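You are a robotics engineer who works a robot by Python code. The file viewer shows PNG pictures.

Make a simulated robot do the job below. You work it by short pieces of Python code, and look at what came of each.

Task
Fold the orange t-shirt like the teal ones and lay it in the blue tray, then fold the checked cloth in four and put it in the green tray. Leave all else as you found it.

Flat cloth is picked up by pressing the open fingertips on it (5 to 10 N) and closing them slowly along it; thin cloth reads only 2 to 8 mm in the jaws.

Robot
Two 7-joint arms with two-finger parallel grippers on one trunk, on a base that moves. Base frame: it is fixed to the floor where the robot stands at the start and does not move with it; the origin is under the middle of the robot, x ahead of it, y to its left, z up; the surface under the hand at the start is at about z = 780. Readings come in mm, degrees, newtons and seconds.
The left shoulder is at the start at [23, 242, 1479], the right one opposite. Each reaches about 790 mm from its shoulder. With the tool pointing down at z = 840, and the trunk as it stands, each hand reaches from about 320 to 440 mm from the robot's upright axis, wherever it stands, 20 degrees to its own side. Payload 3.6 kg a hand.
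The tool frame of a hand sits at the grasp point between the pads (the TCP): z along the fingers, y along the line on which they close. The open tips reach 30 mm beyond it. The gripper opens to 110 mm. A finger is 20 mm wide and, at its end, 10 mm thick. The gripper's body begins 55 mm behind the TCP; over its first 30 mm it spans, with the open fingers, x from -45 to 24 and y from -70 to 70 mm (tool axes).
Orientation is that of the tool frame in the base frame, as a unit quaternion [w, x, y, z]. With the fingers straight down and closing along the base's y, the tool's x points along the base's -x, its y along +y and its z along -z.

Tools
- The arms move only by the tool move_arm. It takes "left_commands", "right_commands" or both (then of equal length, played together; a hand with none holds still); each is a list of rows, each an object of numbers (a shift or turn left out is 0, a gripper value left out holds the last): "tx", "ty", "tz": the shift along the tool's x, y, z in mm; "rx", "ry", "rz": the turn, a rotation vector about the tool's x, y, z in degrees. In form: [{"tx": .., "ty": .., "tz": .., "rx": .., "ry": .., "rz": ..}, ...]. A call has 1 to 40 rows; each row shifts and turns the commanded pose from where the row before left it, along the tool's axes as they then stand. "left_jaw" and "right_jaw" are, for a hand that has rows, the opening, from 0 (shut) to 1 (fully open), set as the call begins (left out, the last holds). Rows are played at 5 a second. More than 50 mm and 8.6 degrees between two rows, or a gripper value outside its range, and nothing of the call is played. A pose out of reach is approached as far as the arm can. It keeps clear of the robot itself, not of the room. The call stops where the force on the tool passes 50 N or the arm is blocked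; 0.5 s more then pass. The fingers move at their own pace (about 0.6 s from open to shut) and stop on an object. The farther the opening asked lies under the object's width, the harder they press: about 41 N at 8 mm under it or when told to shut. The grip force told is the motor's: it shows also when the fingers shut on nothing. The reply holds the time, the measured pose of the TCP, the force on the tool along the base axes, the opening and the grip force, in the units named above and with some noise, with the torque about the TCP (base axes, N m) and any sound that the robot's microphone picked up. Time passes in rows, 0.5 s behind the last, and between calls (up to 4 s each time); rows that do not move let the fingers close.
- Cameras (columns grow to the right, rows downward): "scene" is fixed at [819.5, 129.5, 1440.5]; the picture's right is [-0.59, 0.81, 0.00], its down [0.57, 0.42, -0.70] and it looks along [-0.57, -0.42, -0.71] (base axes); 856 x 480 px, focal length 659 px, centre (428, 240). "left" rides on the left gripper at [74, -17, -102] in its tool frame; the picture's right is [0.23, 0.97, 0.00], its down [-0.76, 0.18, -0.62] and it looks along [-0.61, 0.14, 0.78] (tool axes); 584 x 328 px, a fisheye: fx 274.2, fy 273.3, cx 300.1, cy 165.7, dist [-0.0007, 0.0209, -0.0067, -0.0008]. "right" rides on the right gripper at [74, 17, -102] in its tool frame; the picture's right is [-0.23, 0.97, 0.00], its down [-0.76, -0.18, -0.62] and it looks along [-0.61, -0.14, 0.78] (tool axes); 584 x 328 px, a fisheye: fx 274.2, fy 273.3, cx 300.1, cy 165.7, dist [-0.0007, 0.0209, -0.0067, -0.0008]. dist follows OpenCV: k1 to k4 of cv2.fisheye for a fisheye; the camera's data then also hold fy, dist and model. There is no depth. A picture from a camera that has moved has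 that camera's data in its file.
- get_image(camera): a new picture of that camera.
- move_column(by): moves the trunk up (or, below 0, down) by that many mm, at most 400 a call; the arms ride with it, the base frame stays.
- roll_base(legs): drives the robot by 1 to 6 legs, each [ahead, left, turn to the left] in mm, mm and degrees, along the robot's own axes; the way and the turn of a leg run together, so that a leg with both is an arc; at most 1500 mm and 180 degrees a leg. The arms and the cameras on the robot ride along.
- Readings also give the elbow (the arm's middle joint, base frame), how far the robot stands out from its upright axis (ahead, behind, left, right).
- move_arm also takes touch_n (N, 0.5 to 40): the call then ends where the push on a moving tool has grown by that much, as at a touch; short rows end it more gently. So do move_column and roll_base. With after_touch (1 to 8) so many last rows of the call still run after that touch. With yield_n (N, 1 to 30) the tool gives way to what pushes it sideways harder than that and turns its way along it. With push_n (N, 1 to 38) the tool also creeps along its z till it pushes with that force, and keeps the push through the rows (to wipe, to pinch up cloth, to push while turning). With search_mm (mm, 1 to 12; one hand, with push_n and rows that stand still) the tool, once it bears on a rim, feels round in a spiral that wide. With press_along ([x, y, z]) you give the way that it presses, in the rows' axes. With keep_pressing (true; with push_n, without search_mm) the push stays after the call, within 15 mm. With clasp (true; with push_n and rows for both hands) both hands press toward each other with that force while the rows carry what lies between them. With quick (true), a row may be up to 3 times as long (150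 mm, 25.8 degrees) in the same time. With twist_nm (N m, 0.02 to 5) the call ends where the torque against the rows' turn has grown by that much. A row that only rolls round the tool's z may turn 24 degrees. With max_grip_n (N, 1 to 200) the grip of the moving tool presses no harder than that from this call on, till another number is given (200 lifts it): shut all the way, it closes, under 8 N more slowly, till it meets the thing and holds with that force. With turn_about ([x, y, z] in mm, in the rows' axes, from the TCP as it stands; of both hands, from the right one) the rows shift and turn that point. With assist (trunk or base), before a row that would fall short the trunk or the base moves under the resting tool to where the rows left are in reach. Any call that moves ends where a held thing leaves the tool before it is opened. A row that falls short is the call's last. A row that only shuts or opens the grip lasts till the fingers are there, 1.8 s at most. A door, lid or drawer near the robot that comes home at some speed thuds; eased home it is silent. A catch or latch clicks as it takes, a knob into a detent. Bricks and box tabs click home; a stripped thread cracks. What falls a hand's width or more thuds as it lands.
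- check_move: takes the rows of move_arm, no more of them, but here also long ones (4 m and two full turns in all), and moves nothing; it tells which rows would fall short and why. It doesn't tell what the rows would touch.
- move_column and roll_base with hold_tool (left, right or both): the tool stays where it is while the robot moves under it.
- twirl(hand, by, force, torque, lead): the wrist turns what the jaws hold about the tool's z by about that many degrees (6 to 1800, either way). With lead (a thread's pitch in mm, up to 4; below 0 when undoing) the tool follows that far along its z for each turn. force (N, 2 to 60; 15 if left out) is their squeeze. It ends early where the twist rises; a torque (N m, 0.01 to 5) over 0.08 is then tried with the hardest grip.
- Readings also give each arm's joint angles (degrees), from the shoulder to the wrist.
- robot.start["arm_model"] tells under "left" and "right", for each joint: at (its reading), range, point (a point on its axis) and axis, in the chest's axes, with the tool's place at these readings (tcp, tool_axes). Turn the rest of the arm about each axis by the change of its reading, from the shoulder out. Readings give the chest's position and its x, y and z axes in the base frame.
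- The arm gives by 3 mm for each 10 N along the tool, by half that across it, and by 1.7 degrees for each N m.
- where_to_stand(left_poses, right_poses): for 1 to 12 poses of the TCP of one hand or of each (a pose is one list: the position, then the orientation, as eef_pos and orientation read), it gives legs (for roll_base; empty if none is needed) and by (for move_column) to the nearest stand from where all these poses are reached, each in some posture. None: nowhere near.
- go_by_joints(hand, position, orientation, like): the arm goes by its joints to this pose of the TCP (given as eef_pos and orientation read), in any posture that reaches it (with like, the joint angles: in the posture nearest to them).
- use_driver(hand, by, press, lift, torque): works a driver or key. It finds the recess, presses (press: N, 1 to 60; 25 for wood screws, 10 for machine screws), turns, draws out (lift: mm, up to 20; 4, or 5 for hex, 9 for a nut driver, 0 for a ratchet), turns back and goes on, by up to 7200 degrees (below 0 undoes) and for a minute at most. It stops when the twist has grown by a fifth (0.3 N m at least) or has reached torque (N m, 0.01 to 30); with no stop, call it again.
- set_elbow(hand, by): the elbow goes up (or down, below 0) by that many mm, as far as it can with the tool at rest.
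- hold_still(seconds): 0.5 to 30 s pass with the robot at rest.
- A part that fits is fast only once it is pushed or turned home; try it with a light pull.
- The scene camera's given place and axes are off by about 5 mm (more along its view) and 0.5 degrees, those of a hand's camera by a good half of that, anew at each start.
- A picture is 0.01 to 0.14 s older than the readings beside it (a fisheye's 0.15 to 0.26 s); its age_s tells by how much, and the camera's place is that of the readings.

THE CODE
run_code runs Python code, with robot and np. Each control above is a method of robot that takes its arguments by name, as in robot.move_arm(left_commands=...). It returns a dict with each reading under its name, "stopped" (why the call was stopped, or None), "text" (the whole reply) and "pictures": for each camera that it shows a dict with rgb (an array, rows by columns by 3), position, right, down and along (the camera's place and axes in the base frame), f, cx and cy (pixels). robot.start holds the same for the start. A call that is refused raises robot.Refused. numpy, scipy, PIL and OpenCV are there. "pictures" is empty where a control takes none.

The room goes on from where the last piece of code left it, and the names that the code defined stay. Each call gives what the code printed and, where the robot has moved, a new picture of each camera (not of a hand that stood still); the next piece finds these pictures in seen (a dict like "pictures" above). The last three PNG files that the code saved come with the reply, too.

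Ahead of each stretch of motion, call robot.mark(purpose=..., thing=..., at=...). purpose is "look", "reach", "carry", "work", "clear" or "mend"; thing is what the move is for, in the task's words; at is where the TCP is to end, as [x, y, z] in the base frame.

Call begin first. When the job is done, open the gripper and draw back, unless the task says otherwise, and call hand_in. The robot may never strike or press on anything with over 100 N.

Request:
begin()

```text
The code runs in /workdir/runs/start0.
time: 0.0
left_eef_pos: [281.5, 38.9, 929.1]
left_orientation: [-0.004, -0.003, 1.0, 0.002]
left_ft_force: [0.0, 0.0, 0.0]
left_torque: [0.0, 0.0, 0.0]
left_opening: 110.0
left_grip_force: 0.1
left_joint angles: [3.8, -0.4, -40.1, 83.2, 34.8, -104.5, 73.1]
left_elbow: [63.0, 221.0, 1169.0]
right_eef_pos: [377.8, -289.4, 989.8]
right_orientation: [-0.002, 0.004, 1.0, 0.0]
right_ft_force: [0.0, 0.0, 0.0]
right_torque: [0.0, 0.0, 0.0]
right_opening: 110.0
right_grip_force: 0.1
right_joint angles: [9.3, -6.5, 15.8, 89.8, 130.7, 119.4, 124.1]
right_elbow: [98.0, -214.0, 1175.9]
trunk travel left (down, up): [-592.0, 171.0]
robot x, y, heading: [-1.8, -0.2, -0.1]
stands out: [440.0, 270.0, 310.0, 360.0]
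chest position: [3.2, -0.0, 1478.8]
chest axes: [[1.0, 0.0, -0.0082], [0.0, 1.0, 0.0001], [0.0082, -0.0001, 1.0]]
at 0 s; pictures: scene, right, left
```

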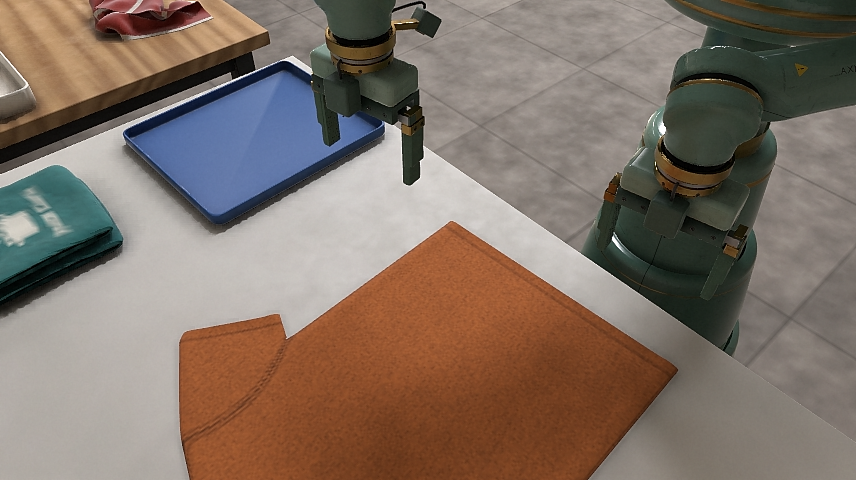

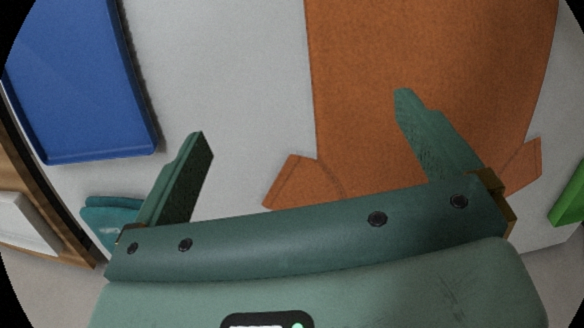

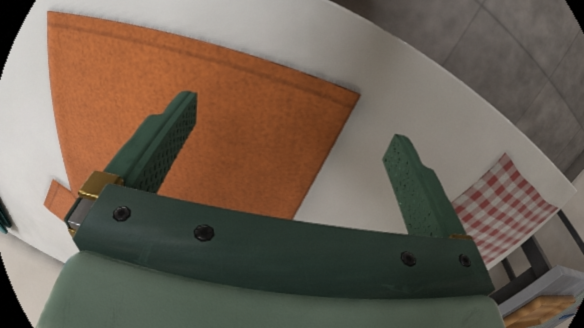

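```python
import numpy as np, cv2
from PIL import Image
s=robot.start
print(s.keys())
for k,p in s['pictures'].items():
    print(k,{a:(b if a!='rgb' else b.shape) for a,b in p.items()})
print(s['arm_model'])
for k,p in s['pictures'].items():
    im=Image.fromarray(p['rgb']); im=im.resize((im.width*2,im.height*2),Image.LANCZOS); im.save(f'{k}0.png')
```

```text
dict_keys(['stopped', 'text', 'time', 'left_eef_pos', 'left_orientation', 'left_ft_force', 'left_torque', 'left_opening', 'left_grip_force', 'left_joint angles', 'left_elbow', 'right_eef_pos', 'right_orientation', 'right_ft_force', 'right_torque', 'right_opening', 'right_grip_force', 'right_joint angles', 'right_elbow', 'trunk travel left (down, up)', 'robot x, y, heading', 'stands out', 'chest position', 'chest axes', 'pictures', 'arm_model'])
scene {'position': array([ 819.5,  129.5, 1440.5]), 'right': array([-0.5901,  0.8074,  0.    ]), 'down': array([ 0.5733,  0.419 , -0.7041]), 'along': array([-0.5685, -0.4155, -0.7101]), 'f': 659.4, 'cx': 428.0, 'cy': 240.0, 'age_s': 0.138, 'rgb': (480, 856, 3)}
right {'position': array([ 304.3, -270.9, 1092.7]), 'right': array([ 0.2345,  0.9721, -0.0016]), 'down': array([ 0.7628, -0.183 ,  0.6201]), 'along': array([ 0.6025, -0.1466, -0.7845]), 'f': 274.2, 'cx': 300.1, 'cy': 165.7, 'fy': 273.3, 'dist': array([-0.0007,  0.0209, -0.0067, -0.0008]), 'model': 'fisheye', 'age_s': 0.2, 'rgb': (328, 584, 3)}
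left {'position': array([ 208.8,   20.6, 1031.8]), 'right': array([-0.2328,  0.9725,  0.0055]), 'down': array([0.7649, 0.1797, 0.6186]), 'along': array([ 0.6006,  0.1482, -0.7857]), 'f': 274.2, 'cx': 300.1, 'cy': 165.7, 'fy': 273.3, 'dist': array([-0.0007,  0.0209, -0.0067, -0.0008]), 'model': 'fisheye', 'age_s': 0.164, 'rgb': (328, 584, 3)}
{'left': {'at': [3.78, -0.39, -40.11, 83.21, 34.77, -104.49, 73.11], 'range': [[-66.0, 170.0], [-23.0, 147.0], [-147.0, 147.0], [2.0, 144.0], [-164.0, 164.0], [-164.0, 164.0], [-172.0, 172.0]], 'point': [[19.6, 173.8, 0.2], [19.6, 241.8, 0.2], [25.8, 241.2, -93.2], [62.5, 220.9, -309.5], [132.3, 163.9, -344.4], [282.2, 38.4, -356.8], [282.3, 38.6, -411.8]], 'axis': [[0.0, -1.0, 0.0001], [0.9978, 0.0, 0.0661], [-0.0661, 0.0068, 0.9978], [-0.6432, -0.7648, -0.0374], [-0.7653, 0.6406, 0.0634], [-0.8282, -0.2579, 0.4976], [-0.002, -0.0038, 1.0]], 'slides': [False, False, False, False, False, False, False], 'tcp': [282.6, 39.2, -546.8], 'tool_axes': [[-1.0, -0.0053, -0.002], [-0.0053, 1.0, 0.0037], [0.002, 0.0038, -1.0]]}, 'right': {'at': [9.3, -6.48, 15.8, 89.81, 130.73, 119.35, 124.14], 'range': [[-66.0, 170.0], [-23.0, 147.0], [-147.0, 147.0], [2.0, 144.0], [-164.0, 164.0], [-164.0, 164.0], [-172.0, 172.0]], 'point': [[19.6, -173.6, 0.3], [19.6, -241.6, 0.3], [34.7, -231.1, -91.5], [97.6, -214.3, -302.0], [190.2, -235.9, -319.3], [377.3, -288.8, -295.4], [377.5, -288.8, -350.4]], 'axis': [[0.0, -1.0, 0.0001], [-0.9868, 0.0, -0.1618], [0.1608, 0.1128, -0.9805], [-0.2511, -0.9561, -0.1511], [0.955, -0.2701, 0.1222], [0.723, 0.4797, -0.4971], [0.0048, -0.0009, -1.0]], 'slides': [False, False, False, False, False, False, False], 'tcp': [378.2, -289.0, -485.4], 'tool_axes': [[-1.0, 0.008, -0.0048], [0.008, 1.0, -0.0008], [0.0048, -0.0009, -1.0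]]}}
at 0 s; pictures: scene0.png, right0.png, left0.png
```

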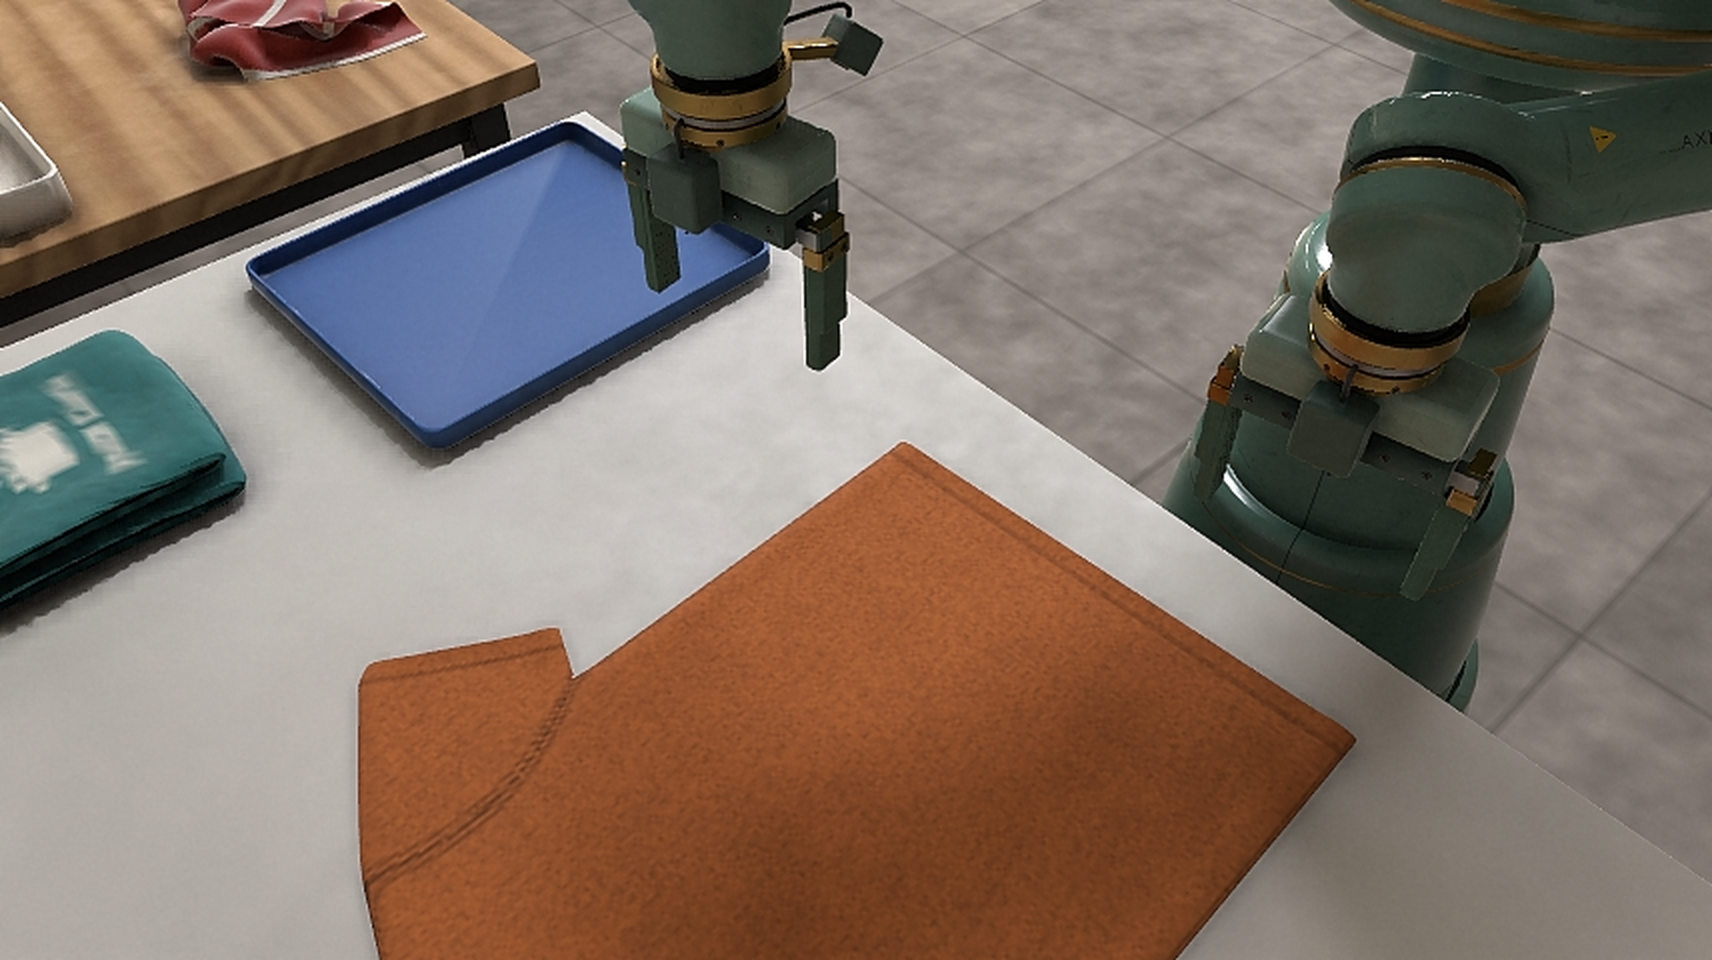

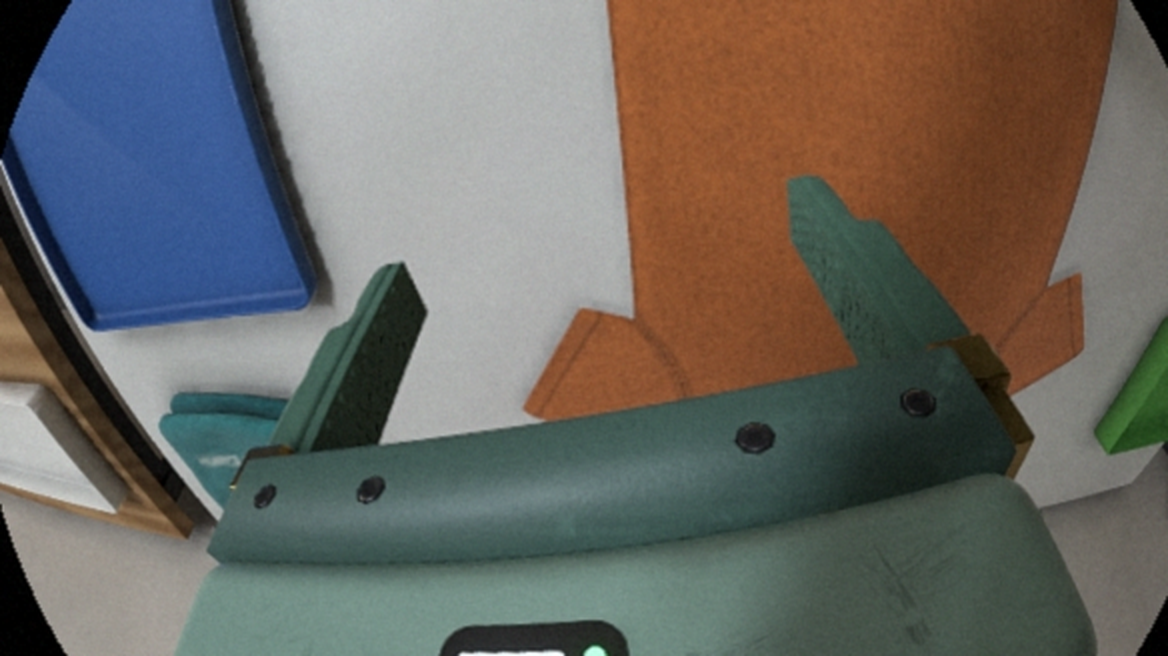

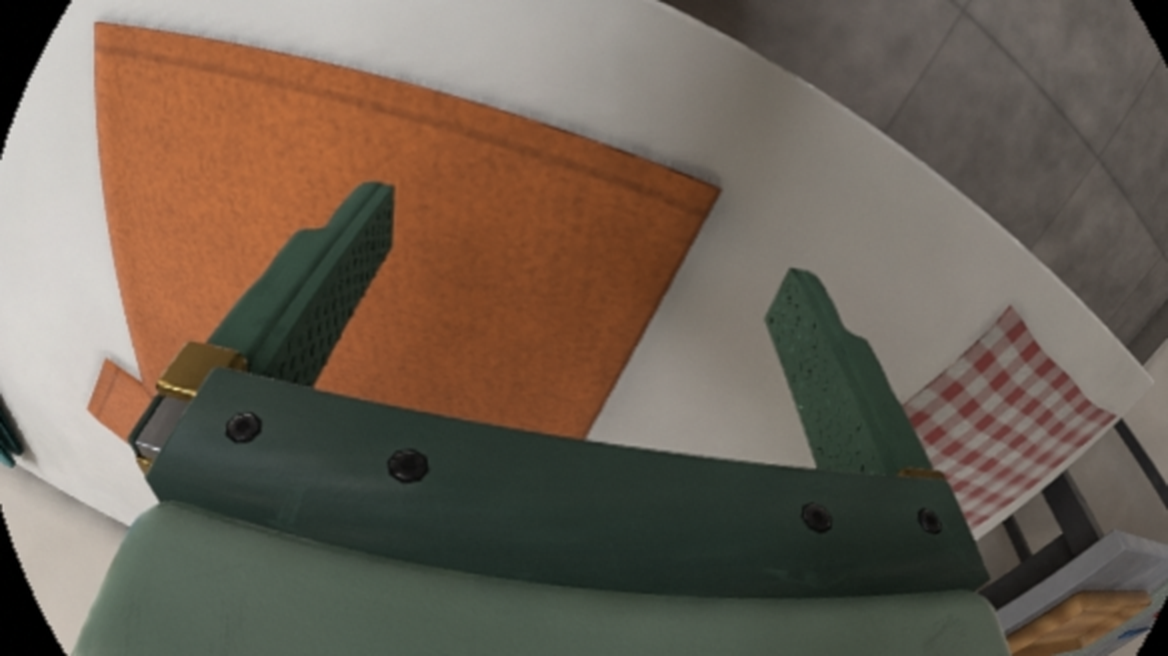

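```python
from scipy.spatial.transform import Rotation as Rot
from PIL import ImageDraw
def proj(p,P):
    P=np.asarray(P,float); d=P-p['position']
    x=d@p['right']; y=d@p['down']; z=d@p['along']
    if p.get('model')=='fisheye':
        r=np.hypot(x,y); th=np.arctan2(r,z); k=p['dist']
        td=th*(1+k[0]*th**2+k[1]*th**4+k[2]*th**6+k[3]*th**8)
        sc=td/np.maximum(r,1e-9)
        u=p['cx']+p['f']*x*sc; v=p['cy']+p['fy']*y*sc
        bad=th>1.35
    else:
        u=p['cx']+p['f']*x/z; v=p['cy']+p['f']*y/z; bad=z<=0
    return np.stack([np.where(bad,-1e4,u),np.where(bad,-1e4,v)],-1)
def ray(p,u,v):
    if p.get('model')=='fisheye':
        a=(u-p['cx'])/p['f']; b=(v-p['cy'])/p['fy']; td=np.hypot(a,b); k=p['dist']; th=td
        for _ in range(30):
            th=td/(1+k[0]*th**2+k[1]*th**4+k[2]*th**6+k[3]*th**8)
        d=np.sin(th)*(a*p['right']+b*p['down'])/max(td,1e-9)+np.cos(th)*p['along']
    else:
        d=(u-p['cx'])/p['f']*p['right']+(v-p['cy'])/p['f']*p['down']+p['along']
    return d/np.linalg.norm(d)
def bp(p,u,v,z=780):
    d=ray(p,u,v); t=(z-p['position'][2])/d[2]; return p['position']+t*d
def tri(obs):
    A=np.zeros((3,3));b=np.zeros(3)
    for p,u,v in obs:
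        d=ray(p,u,v);M=np.eye(3)-np.outer(d,d);A+=M;b+=M@p['position']
    X=np.linalg.solve(A,b)
    return X,[np.linalg.norm(np.cross(X-p['position'],ray(p,u,v))) for p,u,v in obs]
def ortho(p,xr=(100,1000),yr=(-900,800),z=780,sc=1.0,grid=100,name=None):
    # top view: up = +x, left = +y
    H=int((xr[1]-xr[0])*sc);W=int((yr[1]-yr[0])*sc)
    X=xr[1]-(np.arange(H)+.5)/sc;Y=yr[1]-(np.arange(W)+.5)/sc
    XX,YY=np.meshgrid(X,Y,indexing='ij')
    uv=proj(p,np.stack([XX,YY,np.full_like(XX,z)],-1)).astype(np.float32)
    im=cv2.remap(p['rgb'],uv[...,0],uv[...,1],cv2.INTER_CUBIC)
    im=Image.fromarray(im)
    if grid:
        d=ImageDraw.Draw(im,'RGBA')
        for x in range(int(np.ceil(xr[0]/grid))*grid,int(xr[1])+1,grid):
            r=(xr[1]-x)*sc; d.line([(0,r),(W,r)],fill=(255,255,0,70)); d.text((2,r+1),str(x),fill=(255,255,0,255))
        for y in range(int(np.ceil(yr[0]/grid))*grid,int(yr[1])+1,grid):
            c=(yr[1]-y)*sc; d.line([(c,0),(c,H)],fill=(255,255,0,70)); d.text((c+2,2),str(y),fill=(255,255,0,255))
    if name: im.save(name)
    return im
P0=s['pictures']
for k in P0: ortho(P0[k],name=f'o_{k}.png',sc=0.9)
```

```text
at 0 s; pictures: o_scene.png, o_right.png, o_left.png
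```

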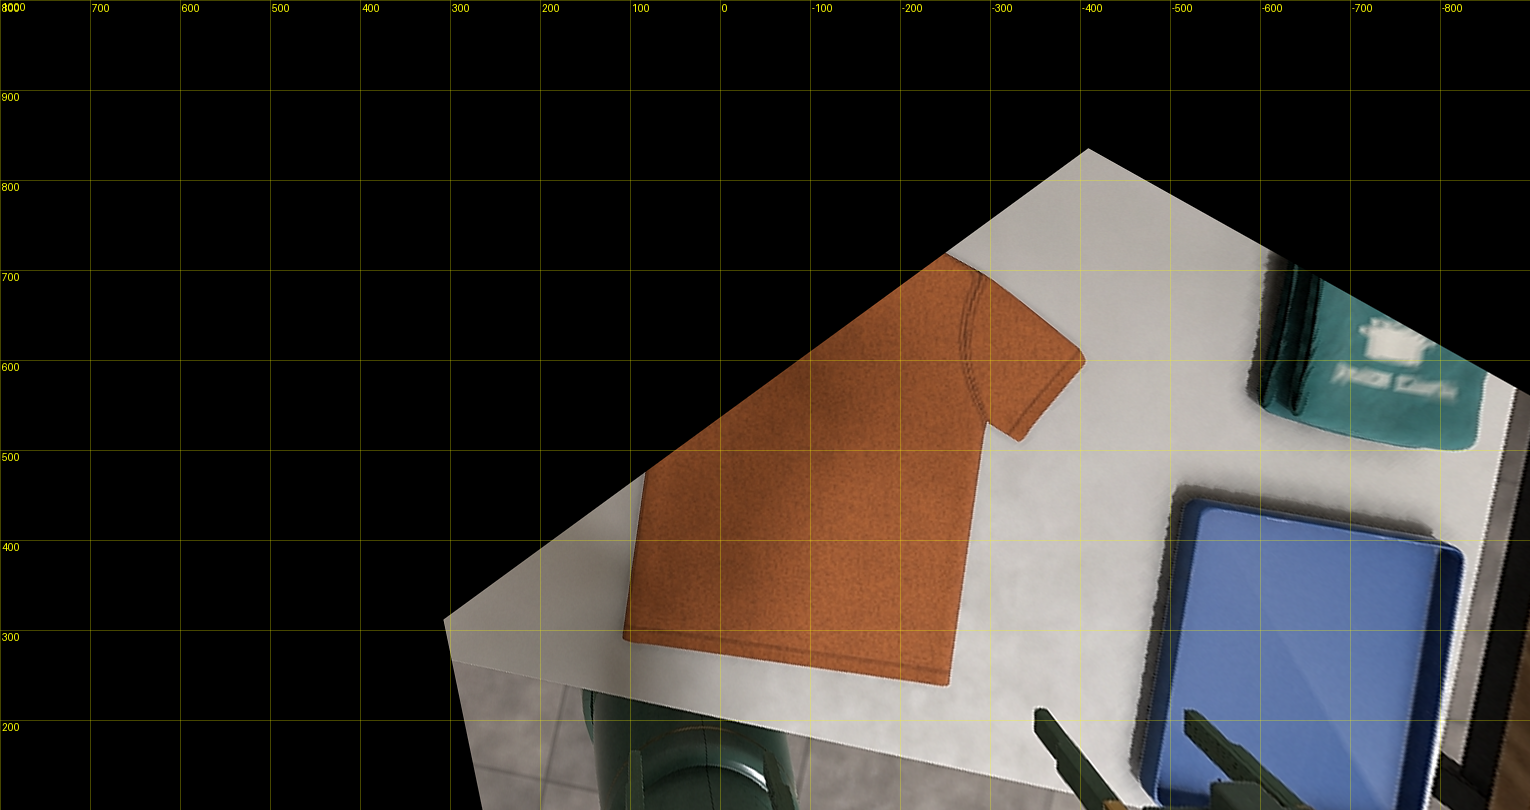

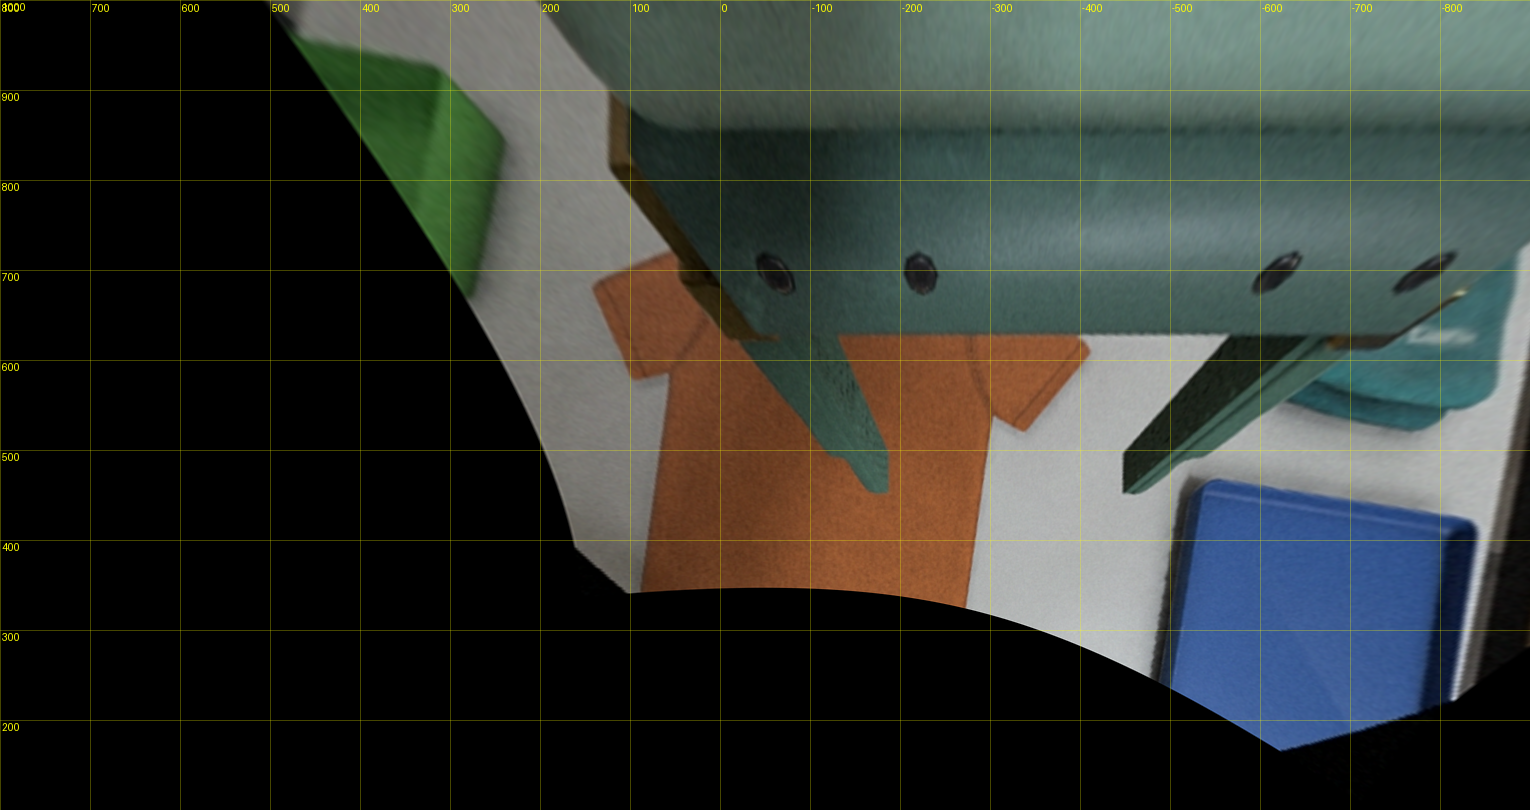

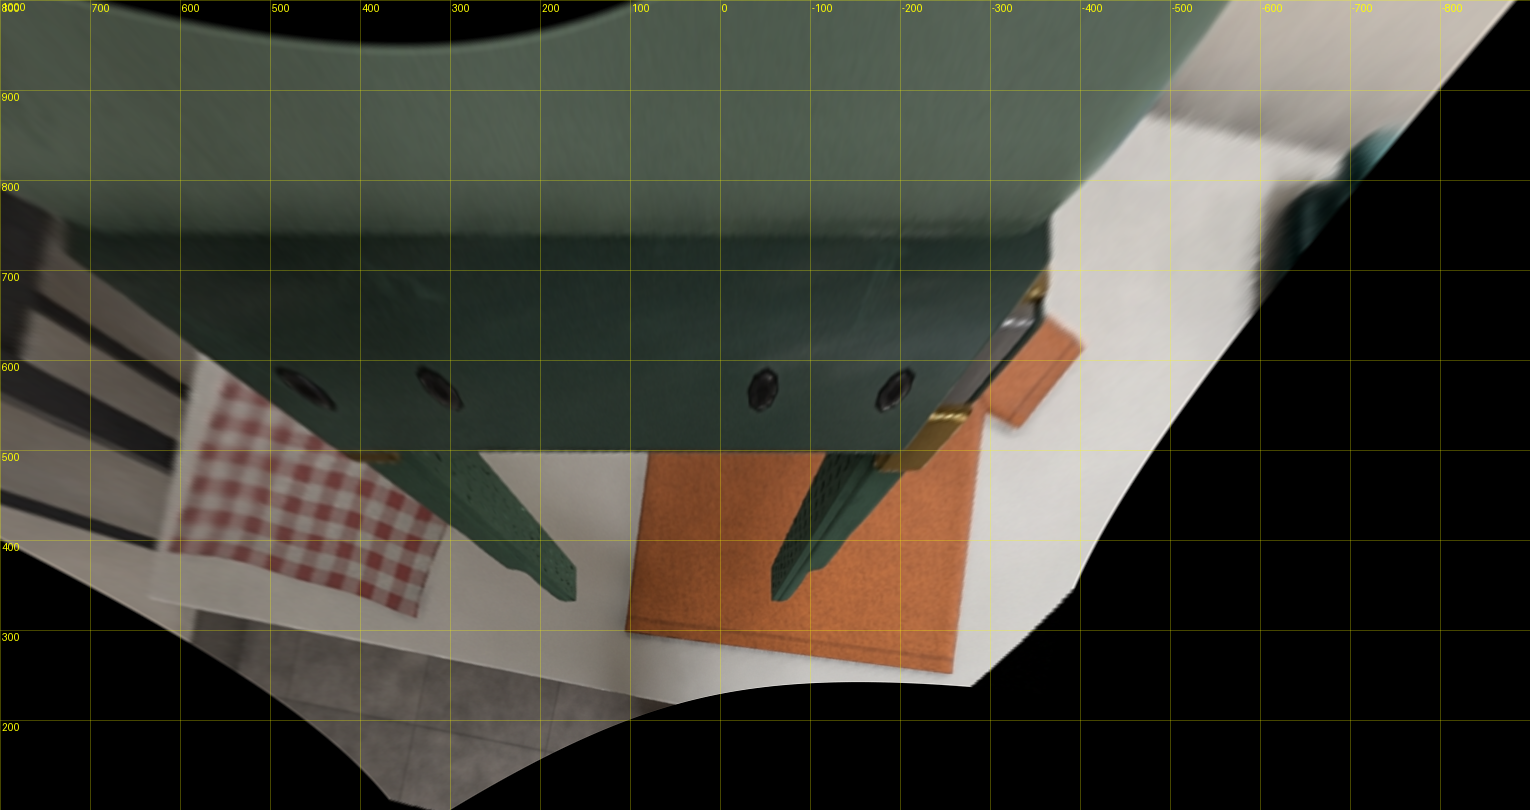

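```python
def crop(p,box,k,name):
    im=Image.fromarray(p['rgb'] if isinstance(p,dict) else p).crop(box); im=im.resize((int(im.width*k),int(im.height*k)),Image.BICUBIC); im.save(name); return im
a=P0['scene']['rgb'].astype(float)/255
crop((a**0.6*255).astype(np.uint8),(0,150,140,330),6,'teal_s.png')
a=P0['right']['rgb'].astype(float)/255
crop((a**0.7*255).astype(np.uint8),(60,170,170,290),8,'teal_r.png')
def q_down(yaw=0,tilt=0):
    R=Rot.from_euler('z',yaw,degrees=True)*Rot.from_euler('y',180-tilt,degrees=True)
    x,y,z,w=R.as_quat(); return [w,x,y,z]
for L,Rr in [([[750,40,810]+q_down(-8)],[[700,-290,810]+q_down(-8)]),
             ([[750,40,810]+q_down(-8),[300,80,810]+q_down(-8)],[[700,-290,810]+q_down(-8),[260,-240,810]+q_down(-8)]),
             ([[300,80,810]+q_down(-8)],[[260,-240,810]+q_down(-8)])]:
    r=robot.where_to_stand(left_poses=L,right_poses=Rr); print(r['text'])
```

```text
legs: None
by: None
legs: None
by: None
legs: []
by: -200.0
at 0 s; pictures: scene, teal_s.png, teal_r.png
```

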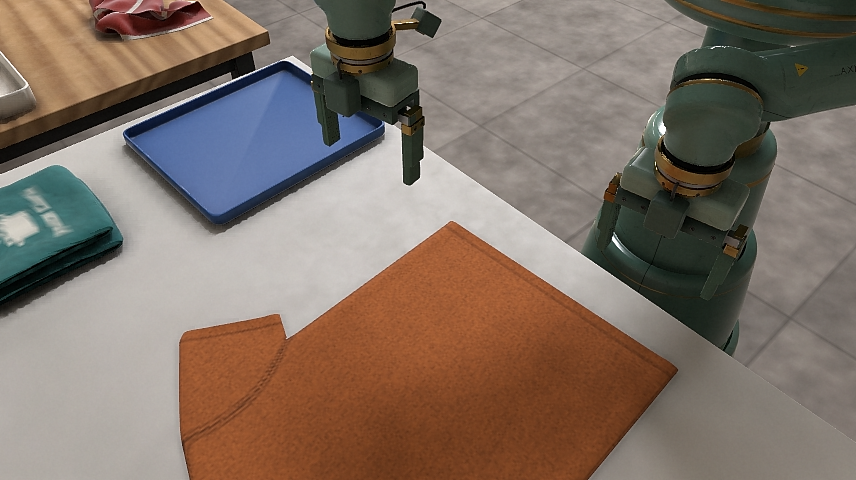

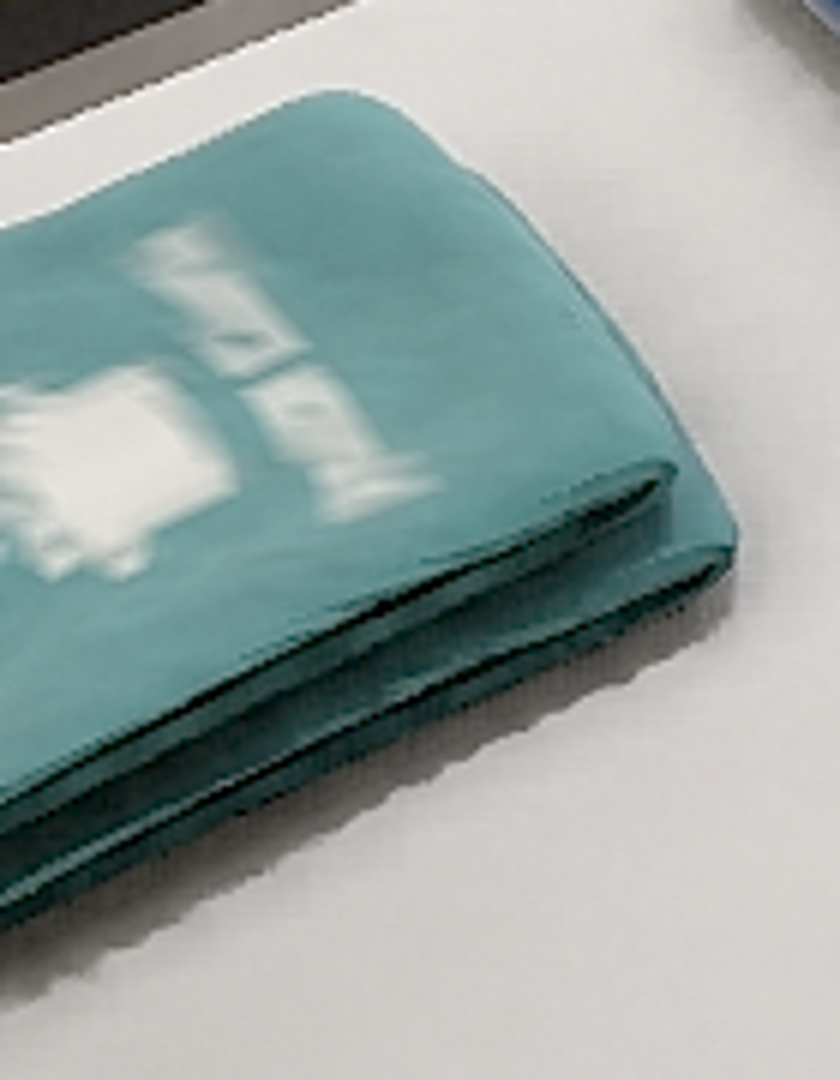

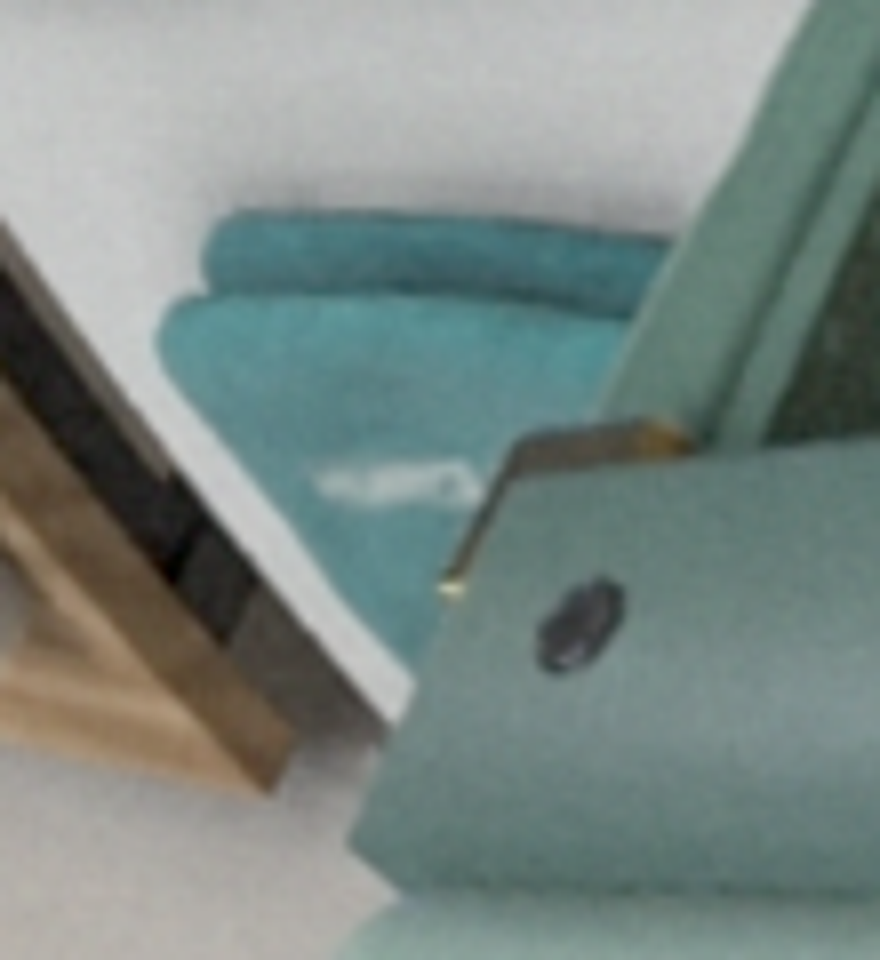

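```python
import time
for x in (550,600,650,700,750):
  for tilt in (0,15,30):
    r=robot.where_to_stand(right_poses=[[x,-290,810]+q_down(-8,tilt)])
    print(x,tilt,r['legs'],r['by'])
print(Rot.from_quat(np.roll(q_down(0,30),-1)).as_matrix().round(2))
```

```text
550 0 [] -400.0
550 15 [] -300.0
550 30 [] -300.0
600 0 [] -500.0
600 15 [] -400.0
600 30 [] -300.0
650 0 [[75.0, 0.0, 0.0], [0.0, 0.0, 15.0]] -300.0
650 15 [] -500.0
650 30 [] -400.0
700 0 [[75.0, -75.0, 0.0], [0.0, 0.0, 30.0]] -300.0
700 15 [[75.0, 0.0, 0.0], [0.0, 0.0, 15.0]] -300.0
700 30 [] -500.0
750 0 [[75.0, -150.0, 0.0], [0.0, 0.0, 60.0]] -300.0
750 15 [[75.0, -75.0, 0.0], [0.0, 0.0, 30.0]] -300.0
750 30 [[0.0, 0.0, 30.0]] -400.0
[[-0.87  0.    0.5 ]
 [ 0.    1.    0.  ]
 [-0.5   0.   -0.87]]
at 0 s; pictures: scene
```

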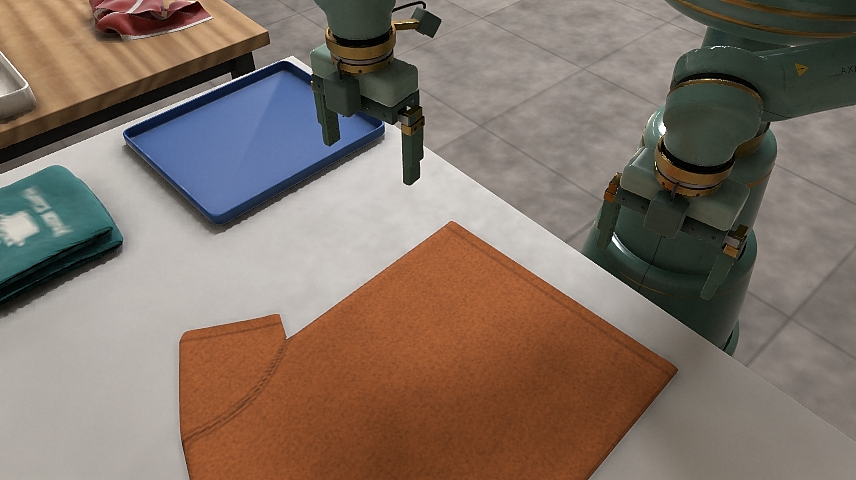

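```python
S=P0['scene'];RC=P0['right'];LC=P0['left']
pts={'hemR':[(S,451.5,221),(LC,48,11)],'hemL':[(S,678,370),(LC,360.5,94.5)],
 'pitR':[(S,287,339),(RC,317.5,159)],'slvR_lo':[(S,279,314),(RC,291,154),(LC,53,179)],
 'slvR_hi':[(S,181,335),(RC,262,204),(LC,44,204)],
 'teal_nr':[(S,58,165),(RC,81,210)],
 'tray_fl':[(S,217,217),(RC,153,153)],'tray_fr':[(S,124,133),(RC,46,164)]}
for k,o in pts.items():
    X,e=tri(o); print(k,X.round(0),np.round(e,1),[bp(*oo)[:2].round(0) for oo in o])
print('edge',[bp(S,*uv)[:2].round(0) for uv in [(293,57),(440,155),(640,294),(855,441)]],[bp(LC,*uv)[:2].round(0) for uv in [(335,1),(450,70),(576,190)]])
im=Image.fromarray(S['rgb']).resize((1712,960));d=ImageDraw.Draw(im)
for z in range(0,1300,100):
    for rad,col in((0,'red'),(100,'yellow')):
        a=np.linspace(0,2*np.pi,60);uv=proj(S,np.stack([rad*np.cos(a),rad*np.sin(a),np.full(60,z)],-1))*2
        d.line([tuple(x) for x in uv],fill=col); 
    u,v=proj(S,[0,0,z])*2; d.text((u,v),str(z),fill='red')
im.crop((1000,0,1712,800)).save('col.png')
```

```text
hemR [ 250. -245.  791.] [0.9 0.9] [array([ 239., -252.]), array([ 252., -256.])]
hemL [296. 107. 785.] [2.4 2.4] [array([291., 109.]), array([299., 106.])]
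pitR [ 533. -298.  783.] [4.2 4.2] [array([ 531., -296.]), array([ 538., -302.])]
slvR_lo [ 516. -329.  786.] [4.  6.3 5.5] [array([ 509., -332.]), array([ 521., -337.]), array([ 524., -331.])]
slvR_hi [ 607. -404.  782.] [2.4 4.6 5.4] [array([ 604., -406.]), array([ 609., -410.]), array([ 610., -400.])]
teal_nr [ 522. -770.  820.] [1.9 1.9] [array([ 502., -831.]), array([ 553., -838.])]
tray_fl [ 450. -513.  809.] [5.4 5.4] [array([ 434., -534.]), array([ 467., -545.])]
tray_fr [ 408. -776.  811.] [0.6 0.6] [array([ 388., -819.]), array([ 419., -833.])]
edge [array([  41., -765.]), array([ 123., -356.]), array([208.,  25.]), array([265., 297.])] [array([217.,  55.]), array([243., 190.]), array([334., 629.])]
at 0 s; pictures: col.png
```

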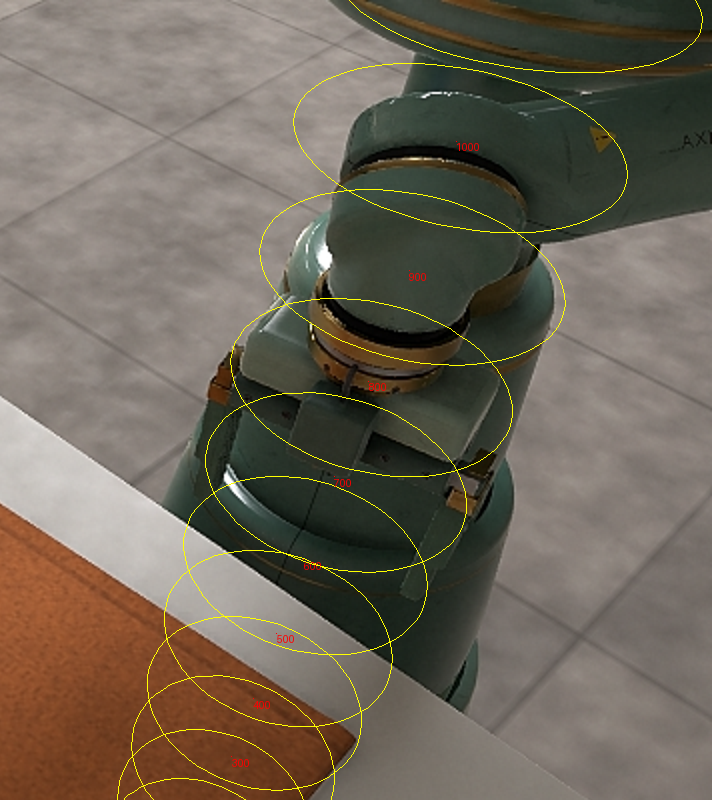

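```python
AM=s['arm_model']
def fk(h,q):
    m=AM[h];R=np.eye(3);t=np.zeros(3);pts=[];axs=[]
    for i in range(7):
        p=np.array(m['point'][i]);a=np.array(m['axis'][i]);a=a/np.linalg.norm(a)
        pts.append(R@p+t);axs.append(R@a)
        Ri=Rot.from_rotvec(a*np.radians(q[i]-m['at'][i])).as_matrix()
        t=R@(p-Ri@p)+t;R=R@Ri
    return R@np.array(m['tcp'])+t,R@np.array(m['tool_axes']).T,np.array(pts),np.array(axs)
def ik(h,p,Rt,q0,it=60):
    q=np.array(q0,float);rg=np.array(AM[h]['range'])
    for _ in range(it):
        pp,R,pts,axs=fk(h,q)
        e=np.r_[p-pp,200*Rot.from_matrix(Rt@R.T).as_rotvec()]
        if np.linalg.norm(e)<0.5: break
        J=np.vstack([np.cross(axs,pp-pts).T,200*axs.T])
        w=np.clip(np.minimum(q-rg[:,0],rg[:,1]-q)/25,0.03,1)
        dq=w*(J.T@np.linalg.solve((J*w)@J.T+100*np.eye(6),e))
        dq=np.degrees(dq);dq*=min(1,15/max(abs(dq).max(),1e-9))
        q=np.clip(q+dq,rg[:,0]+1,rg[:,1]-1)
    return q,np.linalg.norm(e)
def ori(yaw=0,pitch=0,roll=0):
    # fingers down; yaw about base z; pitch>0: fingers point ahead; roll>0: fingers point to the left
    return (Rot.from_euler('z',yaw,degrees=True)*Rot.from_euler('x',roll,degrees=True)*Rot.from_euler('y',180-pitch,degrees=True)).as_matrix()
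def quat(R):
    x,y,z,w=Rot.from_matrix(R).as_quat();return [float(w),float(x),float(y),float(z)]
def mat(q): return Rot.from_quat(np.roll(q,-1)).as_matrix()
def pose_tip(tip,R): return list(map(float,np.array(tip)-30*R[:,2]))+quat(R)
print(ori(0,0,30)[:,2])
hemR=np.array([247.,-253]);hemL=np.array([296.,107]);O=(hemR+hemL)/2
V=(hemL-hemR)/np.linalg.norm(hemL-hemR);U=np.array([V[1],-V[0]]);print(O,U,V,np.linalg.norm(hemL-hemR),np.degrees(np.arctan2(U[1],U[0])))
def W(u,v,z=780): return np.r_[O+u*U+v*V,z]
def UV(p): d=np.array(p[:2])-O;return np.array([d@U,d@V])
for n,p in dict(pitR=(534,-299),loR=(517,-333),hiR=(607,-405),shR=(699,-290),pitL=(585,57),loL=(579,95),hiL=(683,141)).items(): print(n,UV(p).round(0))
y0=-7.8
def wts(L,R_):
    r=robot.where_to_stand(left_poses=L,right_poses=R_);return r['legs'],r['by']
print('right fold',wts([pose_tip(W(20,-160),ori(y0)),pose_tip(W(20,-95,860),ori(y0,0,-15)),pose_tip(W(20,-20,795),ori(y0,0,-30))],
   [pose_tip(W(350,-240),ori(y0)),pose_tip(W(350,-95,920),ori(y0,0,-15)),pose_tip(W(350,60,795),ori(y0,0,-30))]))
print('left fold',wts([pose_tip(W(350,240),ori(y0)),pose_tip(W(350,95,920),ori(y0,0,15)),pose_tip(W(350,-60,795),ori(y0,0,30))],
   [pose_tip(W(20,160),ori(y0)),pose_tip(W(20,95,860),ori(y0,0,15)),pose_tip(W(20,20,795),ori(y0,0,30))]))
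for pt in (0,15,30,40):
  for u in (420,470):
    print('cross',pt,u,wts([pose_tip(W(u,75),ori(y0,pt))],[pose_tip(W(u,-75),ori(y0,pt))]))
```

```text
[ 1.22464680e-16  5.00000000e-01 -8.66025404e-01]
[271.5 -73. ] [ 0.99086364 -0.13486755] [0.13486755 0.99086364] 363.319418693799 -7.750961040530411
pitR [ 291. -189.]
loR [ 278. -225.]
hiR [ 377. -284.]
shR [ 453. -157.]
pitL [293. 171.]
loL [282. 208.]
hiL [379. 268.]
right fold (None, None)
left fold (None, None)
cross 0 420 (None, None)
cross 0 470 (None, None)
cross 15 420 ([], -500.0)
cross 15 470 (None, None)
cross 30 420 ([], -500.0)
cross 30 470 ([], -500.0)
cross 40 420 ([], -500.0)
cross 40 470 ([], -500.0)
at 0 s; pictures: scene
```

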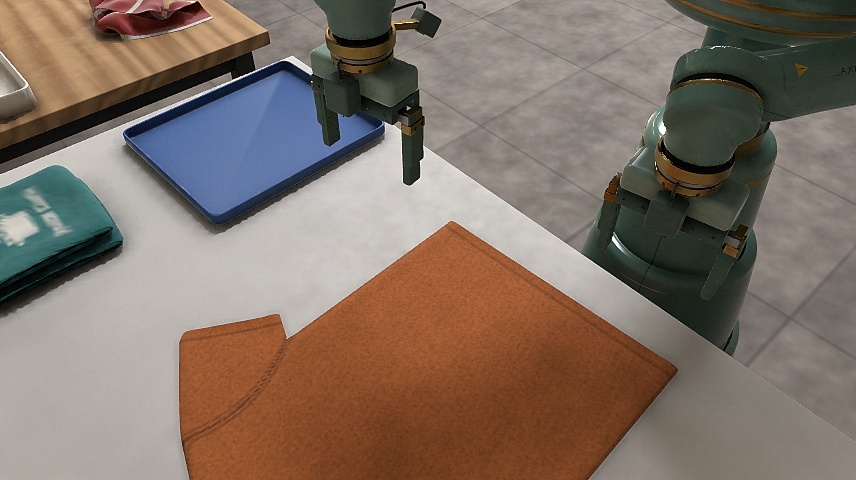

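```python
t0=time.time()
for side in (-1,1):
  for (yn,pn,pf,rl) in [(0,0,0,0),(0,0,20,0),(0,-15,20,0),(180,0,20,0),(90,0,20,0),(-90,0,20,0)]:
    near=[pose_tip(W(20,side*160),ori(y0+yn,pn)),pose_tip(W(20,side*20,795),ori(y0+yn,pn,side*rl))]
    far=[pose_tip(W(350,side*240),ori(y0,pf)),pose_tip(W(350,-side*60,795),ori(y0,pf,side*rl))]
    print(side,yn,pn,pf,rl,wts(near,far) if side<0 else wts(far,near),round(time.time()-t0))
```

```text
-1 0 0 0 0 (None, None) 0
-1 0 0 20 0 ([[-75.0, -75.0, 0.0]], -500.0) 0
-1 0 -15 20 0 ([[-75.0, -75.0, 0.0]], -500.0) 1
-1 180 0 20 0 ([[0.0, -150.0, 0.0], [0.0, 0.0, 15.0]], -400.0) 1
-1 90 0 20 0 ([[0.0, -150.0, 0.0], [0.0, 0.0, 15.0]], -400.0) 1
-1 -90 0 20 0 ([[0.0, -150.0, 0.0], [0.0, 0.0, 15.0]], -400.0) 1
1 0 0 0 0 ([[150.0, 375.0, 0.0], [0.0, 0.0, -90.0]], -400.0) 1
1 0 0 20 0 ([[-75.0, 0.0, 0.0], [0.0, 0.0, -15.0]], -500.0) 1
1 0 -15 20 0 ([[0.0, 0.0, -15.0]], -400.0) 2
1 180 0 20 0 ([[0.0, 0.0, -15.0]], -400.0) 2
1 90 0 20 0 ([[0.0, 0.0, -15.0]], -400.0) 2
1 -90 0 20 0 ([[0.0, 0.0, -15.0]], -400.0) 2
at 0 s; pictures: scene
```

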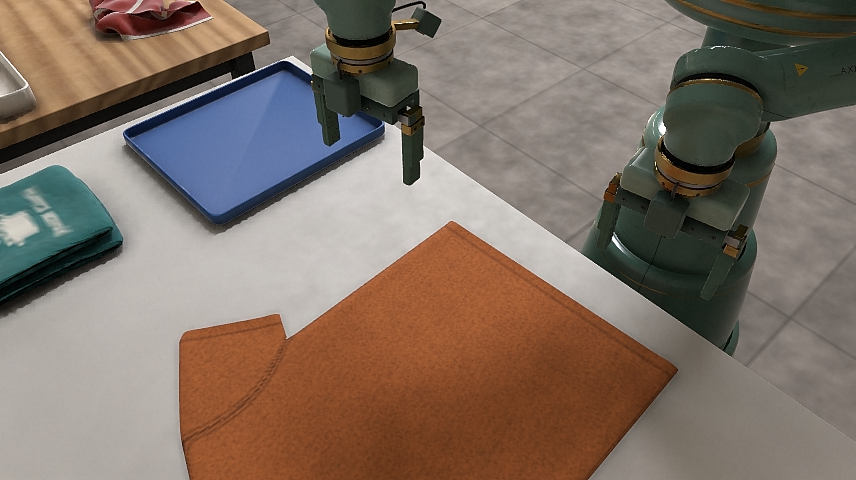

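```python
for z in (700,810,900,1000):
    out=[];last=None
    for x in range(200,860,10):
        r=robot.where_to_stand(right_poses=[[x,-242,z]+quat(ori())]);k=(str(r['legs']),r['by'])
        if k!=last: out.append((x,k));last=k
        if x>600 and r['legs']!=[] and len(out)>9: break
    print(z,out)
```

```text
700 [(200, ('[]', -200.0)), (350, ('[]', -300.0)), (480, ('[]', -400.0)), (570, ('[]', -500.0)), (660, ('[[0.0, 0.0, 30.0]]', -400.0)), (670, ('[[75.0, 75.0, 0.0], [0.0, 0.0, 30.0]]', -400.0)), (730, ('[[75.0, 0.0, 0.0], [0.0, 0.0, 60.0]]', -400.0)), (840, ('None', None))]
810 [(200, ('[]', -100.0)), (340, ('[]', -200.0)), (450, ('[]', -300.0)), (530, ('[]', -400.0)), (600, ('[[75.0, 0.0, 0.0]]', -300.0)), (610, ('[]', -500.0)), (650, ('[[75.0, 0.0, 0.0], [0.0, 0.0, 15.0]]', -300.0)), (670, ('[[0.0, 0.0, 30.0]]', -400.0)), (690, ('[[75.0, 0.0, 0.0], [0.0, 0.0, 30.0]]', -300.0)), (710, ('[[75.0, -75.0, 0.0], [0.0, 0.0, 30.0]]', -300.0))]
900 [(200, ('[]', 0.0)), (320, ('[]', -100.0)), (430, ('[]', -200.0)), (500, ('[]', -300.0)), (560, ('[[75.0, 0.0, 0.0]]', -200.0)), (580, ('[]', -400.0)), (600, ('[[75.0, 0.0, 0.0]]', -300.0)), (640, ('[[0.0, 0.0, 15.0]]', -400.0)), (660, ('[[75.0, 0.0, 0.0], [0.0, 0.0, 15.0]]', -300.0)), (700, ('[[75.0, 0.0, 0.0], [0.0, 0.0, 30.0]]', -300.0))]
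1000 [(200, ('[]', 0.0)), (420, ('[]', -100.0)), (480, ('[[75.0, 0.0, 0.0]]', 0.0)), (490, ('[]', -200.0)), (530, ('[[75.0, 0.0, 0.0]]', -100.0)), (560, ('[]', -300.0)), (570, ('[[75.0, 0.0, 0.0]]', -200.0)), (610, ('[[75.0, 0.0, 0.0]]', -300.0)), (640, ('[[75.0, 0.0, 0.0], [0.0, 0.0, 15.0]]', -200.0)), (670, ('[[75.0, 0.0, 0.0], [0.0, 0.0, 15.0]]', -300.0))]
at 0 s; pictures: scene
```

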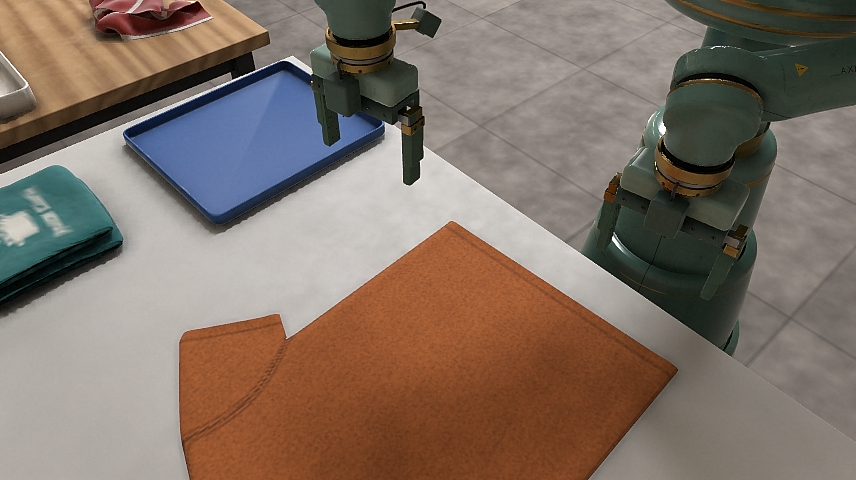

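```python
ST=dict(s)
def cur(h,st=None):
    st=st or ST
    return np.array(st[h+'_eef_pos'],float),mat(np.array(st[h+'_orientation'])/np.linalg.norm(st[h+'_orientation']))
def to_rows(p,R,poses):
    rows=[]
    for p2,R2 in poses:
        t=R.T@(np.array(p2)-p);r=Rot.from_matrix(R.T@R2).as_rotvec(degrees=True)
        rows.append(dict(tx=float(t[0]),ty=float(t[1]),tz=float(t[2]),rx=float(r[0]),ry=float(r[1]),rz=float(r[2])));p,R=np.array(p2,float),R2
    return rows
def tipp(tip,R): return (np.array(tip,float)-30*R[:,2],R)
def chestT(bx,by_,hd,lvl):
    dx=np.interp(-lvl,[0,100,200,300,400,500],[3,13,28,52,100,140]);pit=np.degrees(np.arcsin(dx/400))
    Rz=Rot.from_euler('z',hd,degrees=True).as_matrix()
    return np.array([bx,by_,0])+Rz@np.array([dx,0,1478.8+lvl]),Rz@Rot.from_euler('y',pit,degrees=True).as_matrix()
def chest_now(st=None):
    st=st or ST
    return np.array(st['chest position']),np.array(st['chest axes']).T
def remap(pose,T):
    c,Rc=T;c0,R0=chest_now();M=R0@Rc.T
    return (c0+M@(pose[0]-c),M@pose[1])
T=chestT(0,0,0,-300)
r=robot.check_move(left_commands=to_rows(*cur('left'),[remap(cur('left'),T)]));print(r['text']);print(r.keys())
T=chestT(0,-150,15,-300)
near=[tipp(W(20,-160,900),ori(y0)),tipp(W(20,-160),ori(y0)),tipp(W(20,-95,860),ori(y0,0,-15)),tipp(W(20,-20,795),ori(y0,0,-30))]
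r=robot.check_move(left_commands=to_rows(*cur('left'),[remap(p,T) for p in near]));print(r['text'])
```

```text
left hand would fall short: row 1 (row 1: the arm would meet the robot's body; short by 93.0 mm and 2.0 degrees; the last pose is in reach with the trunk moved by -150.0 mm; with assist the robot looks for a place from which the rows are in reach)
dict_keys(['stopped', 'text', 'left hand would fall short', 'pictures'])
left hand would fall short: row 1, 2, 3, 4 (row 1: the arm would meet the robot's body; short by 137.0 mm and 9.0 degrees; another posture of the arm reaches the last pose; with assist the robot looks for a place from which the rows are in reach)
at 0 s; pictures: scene
```

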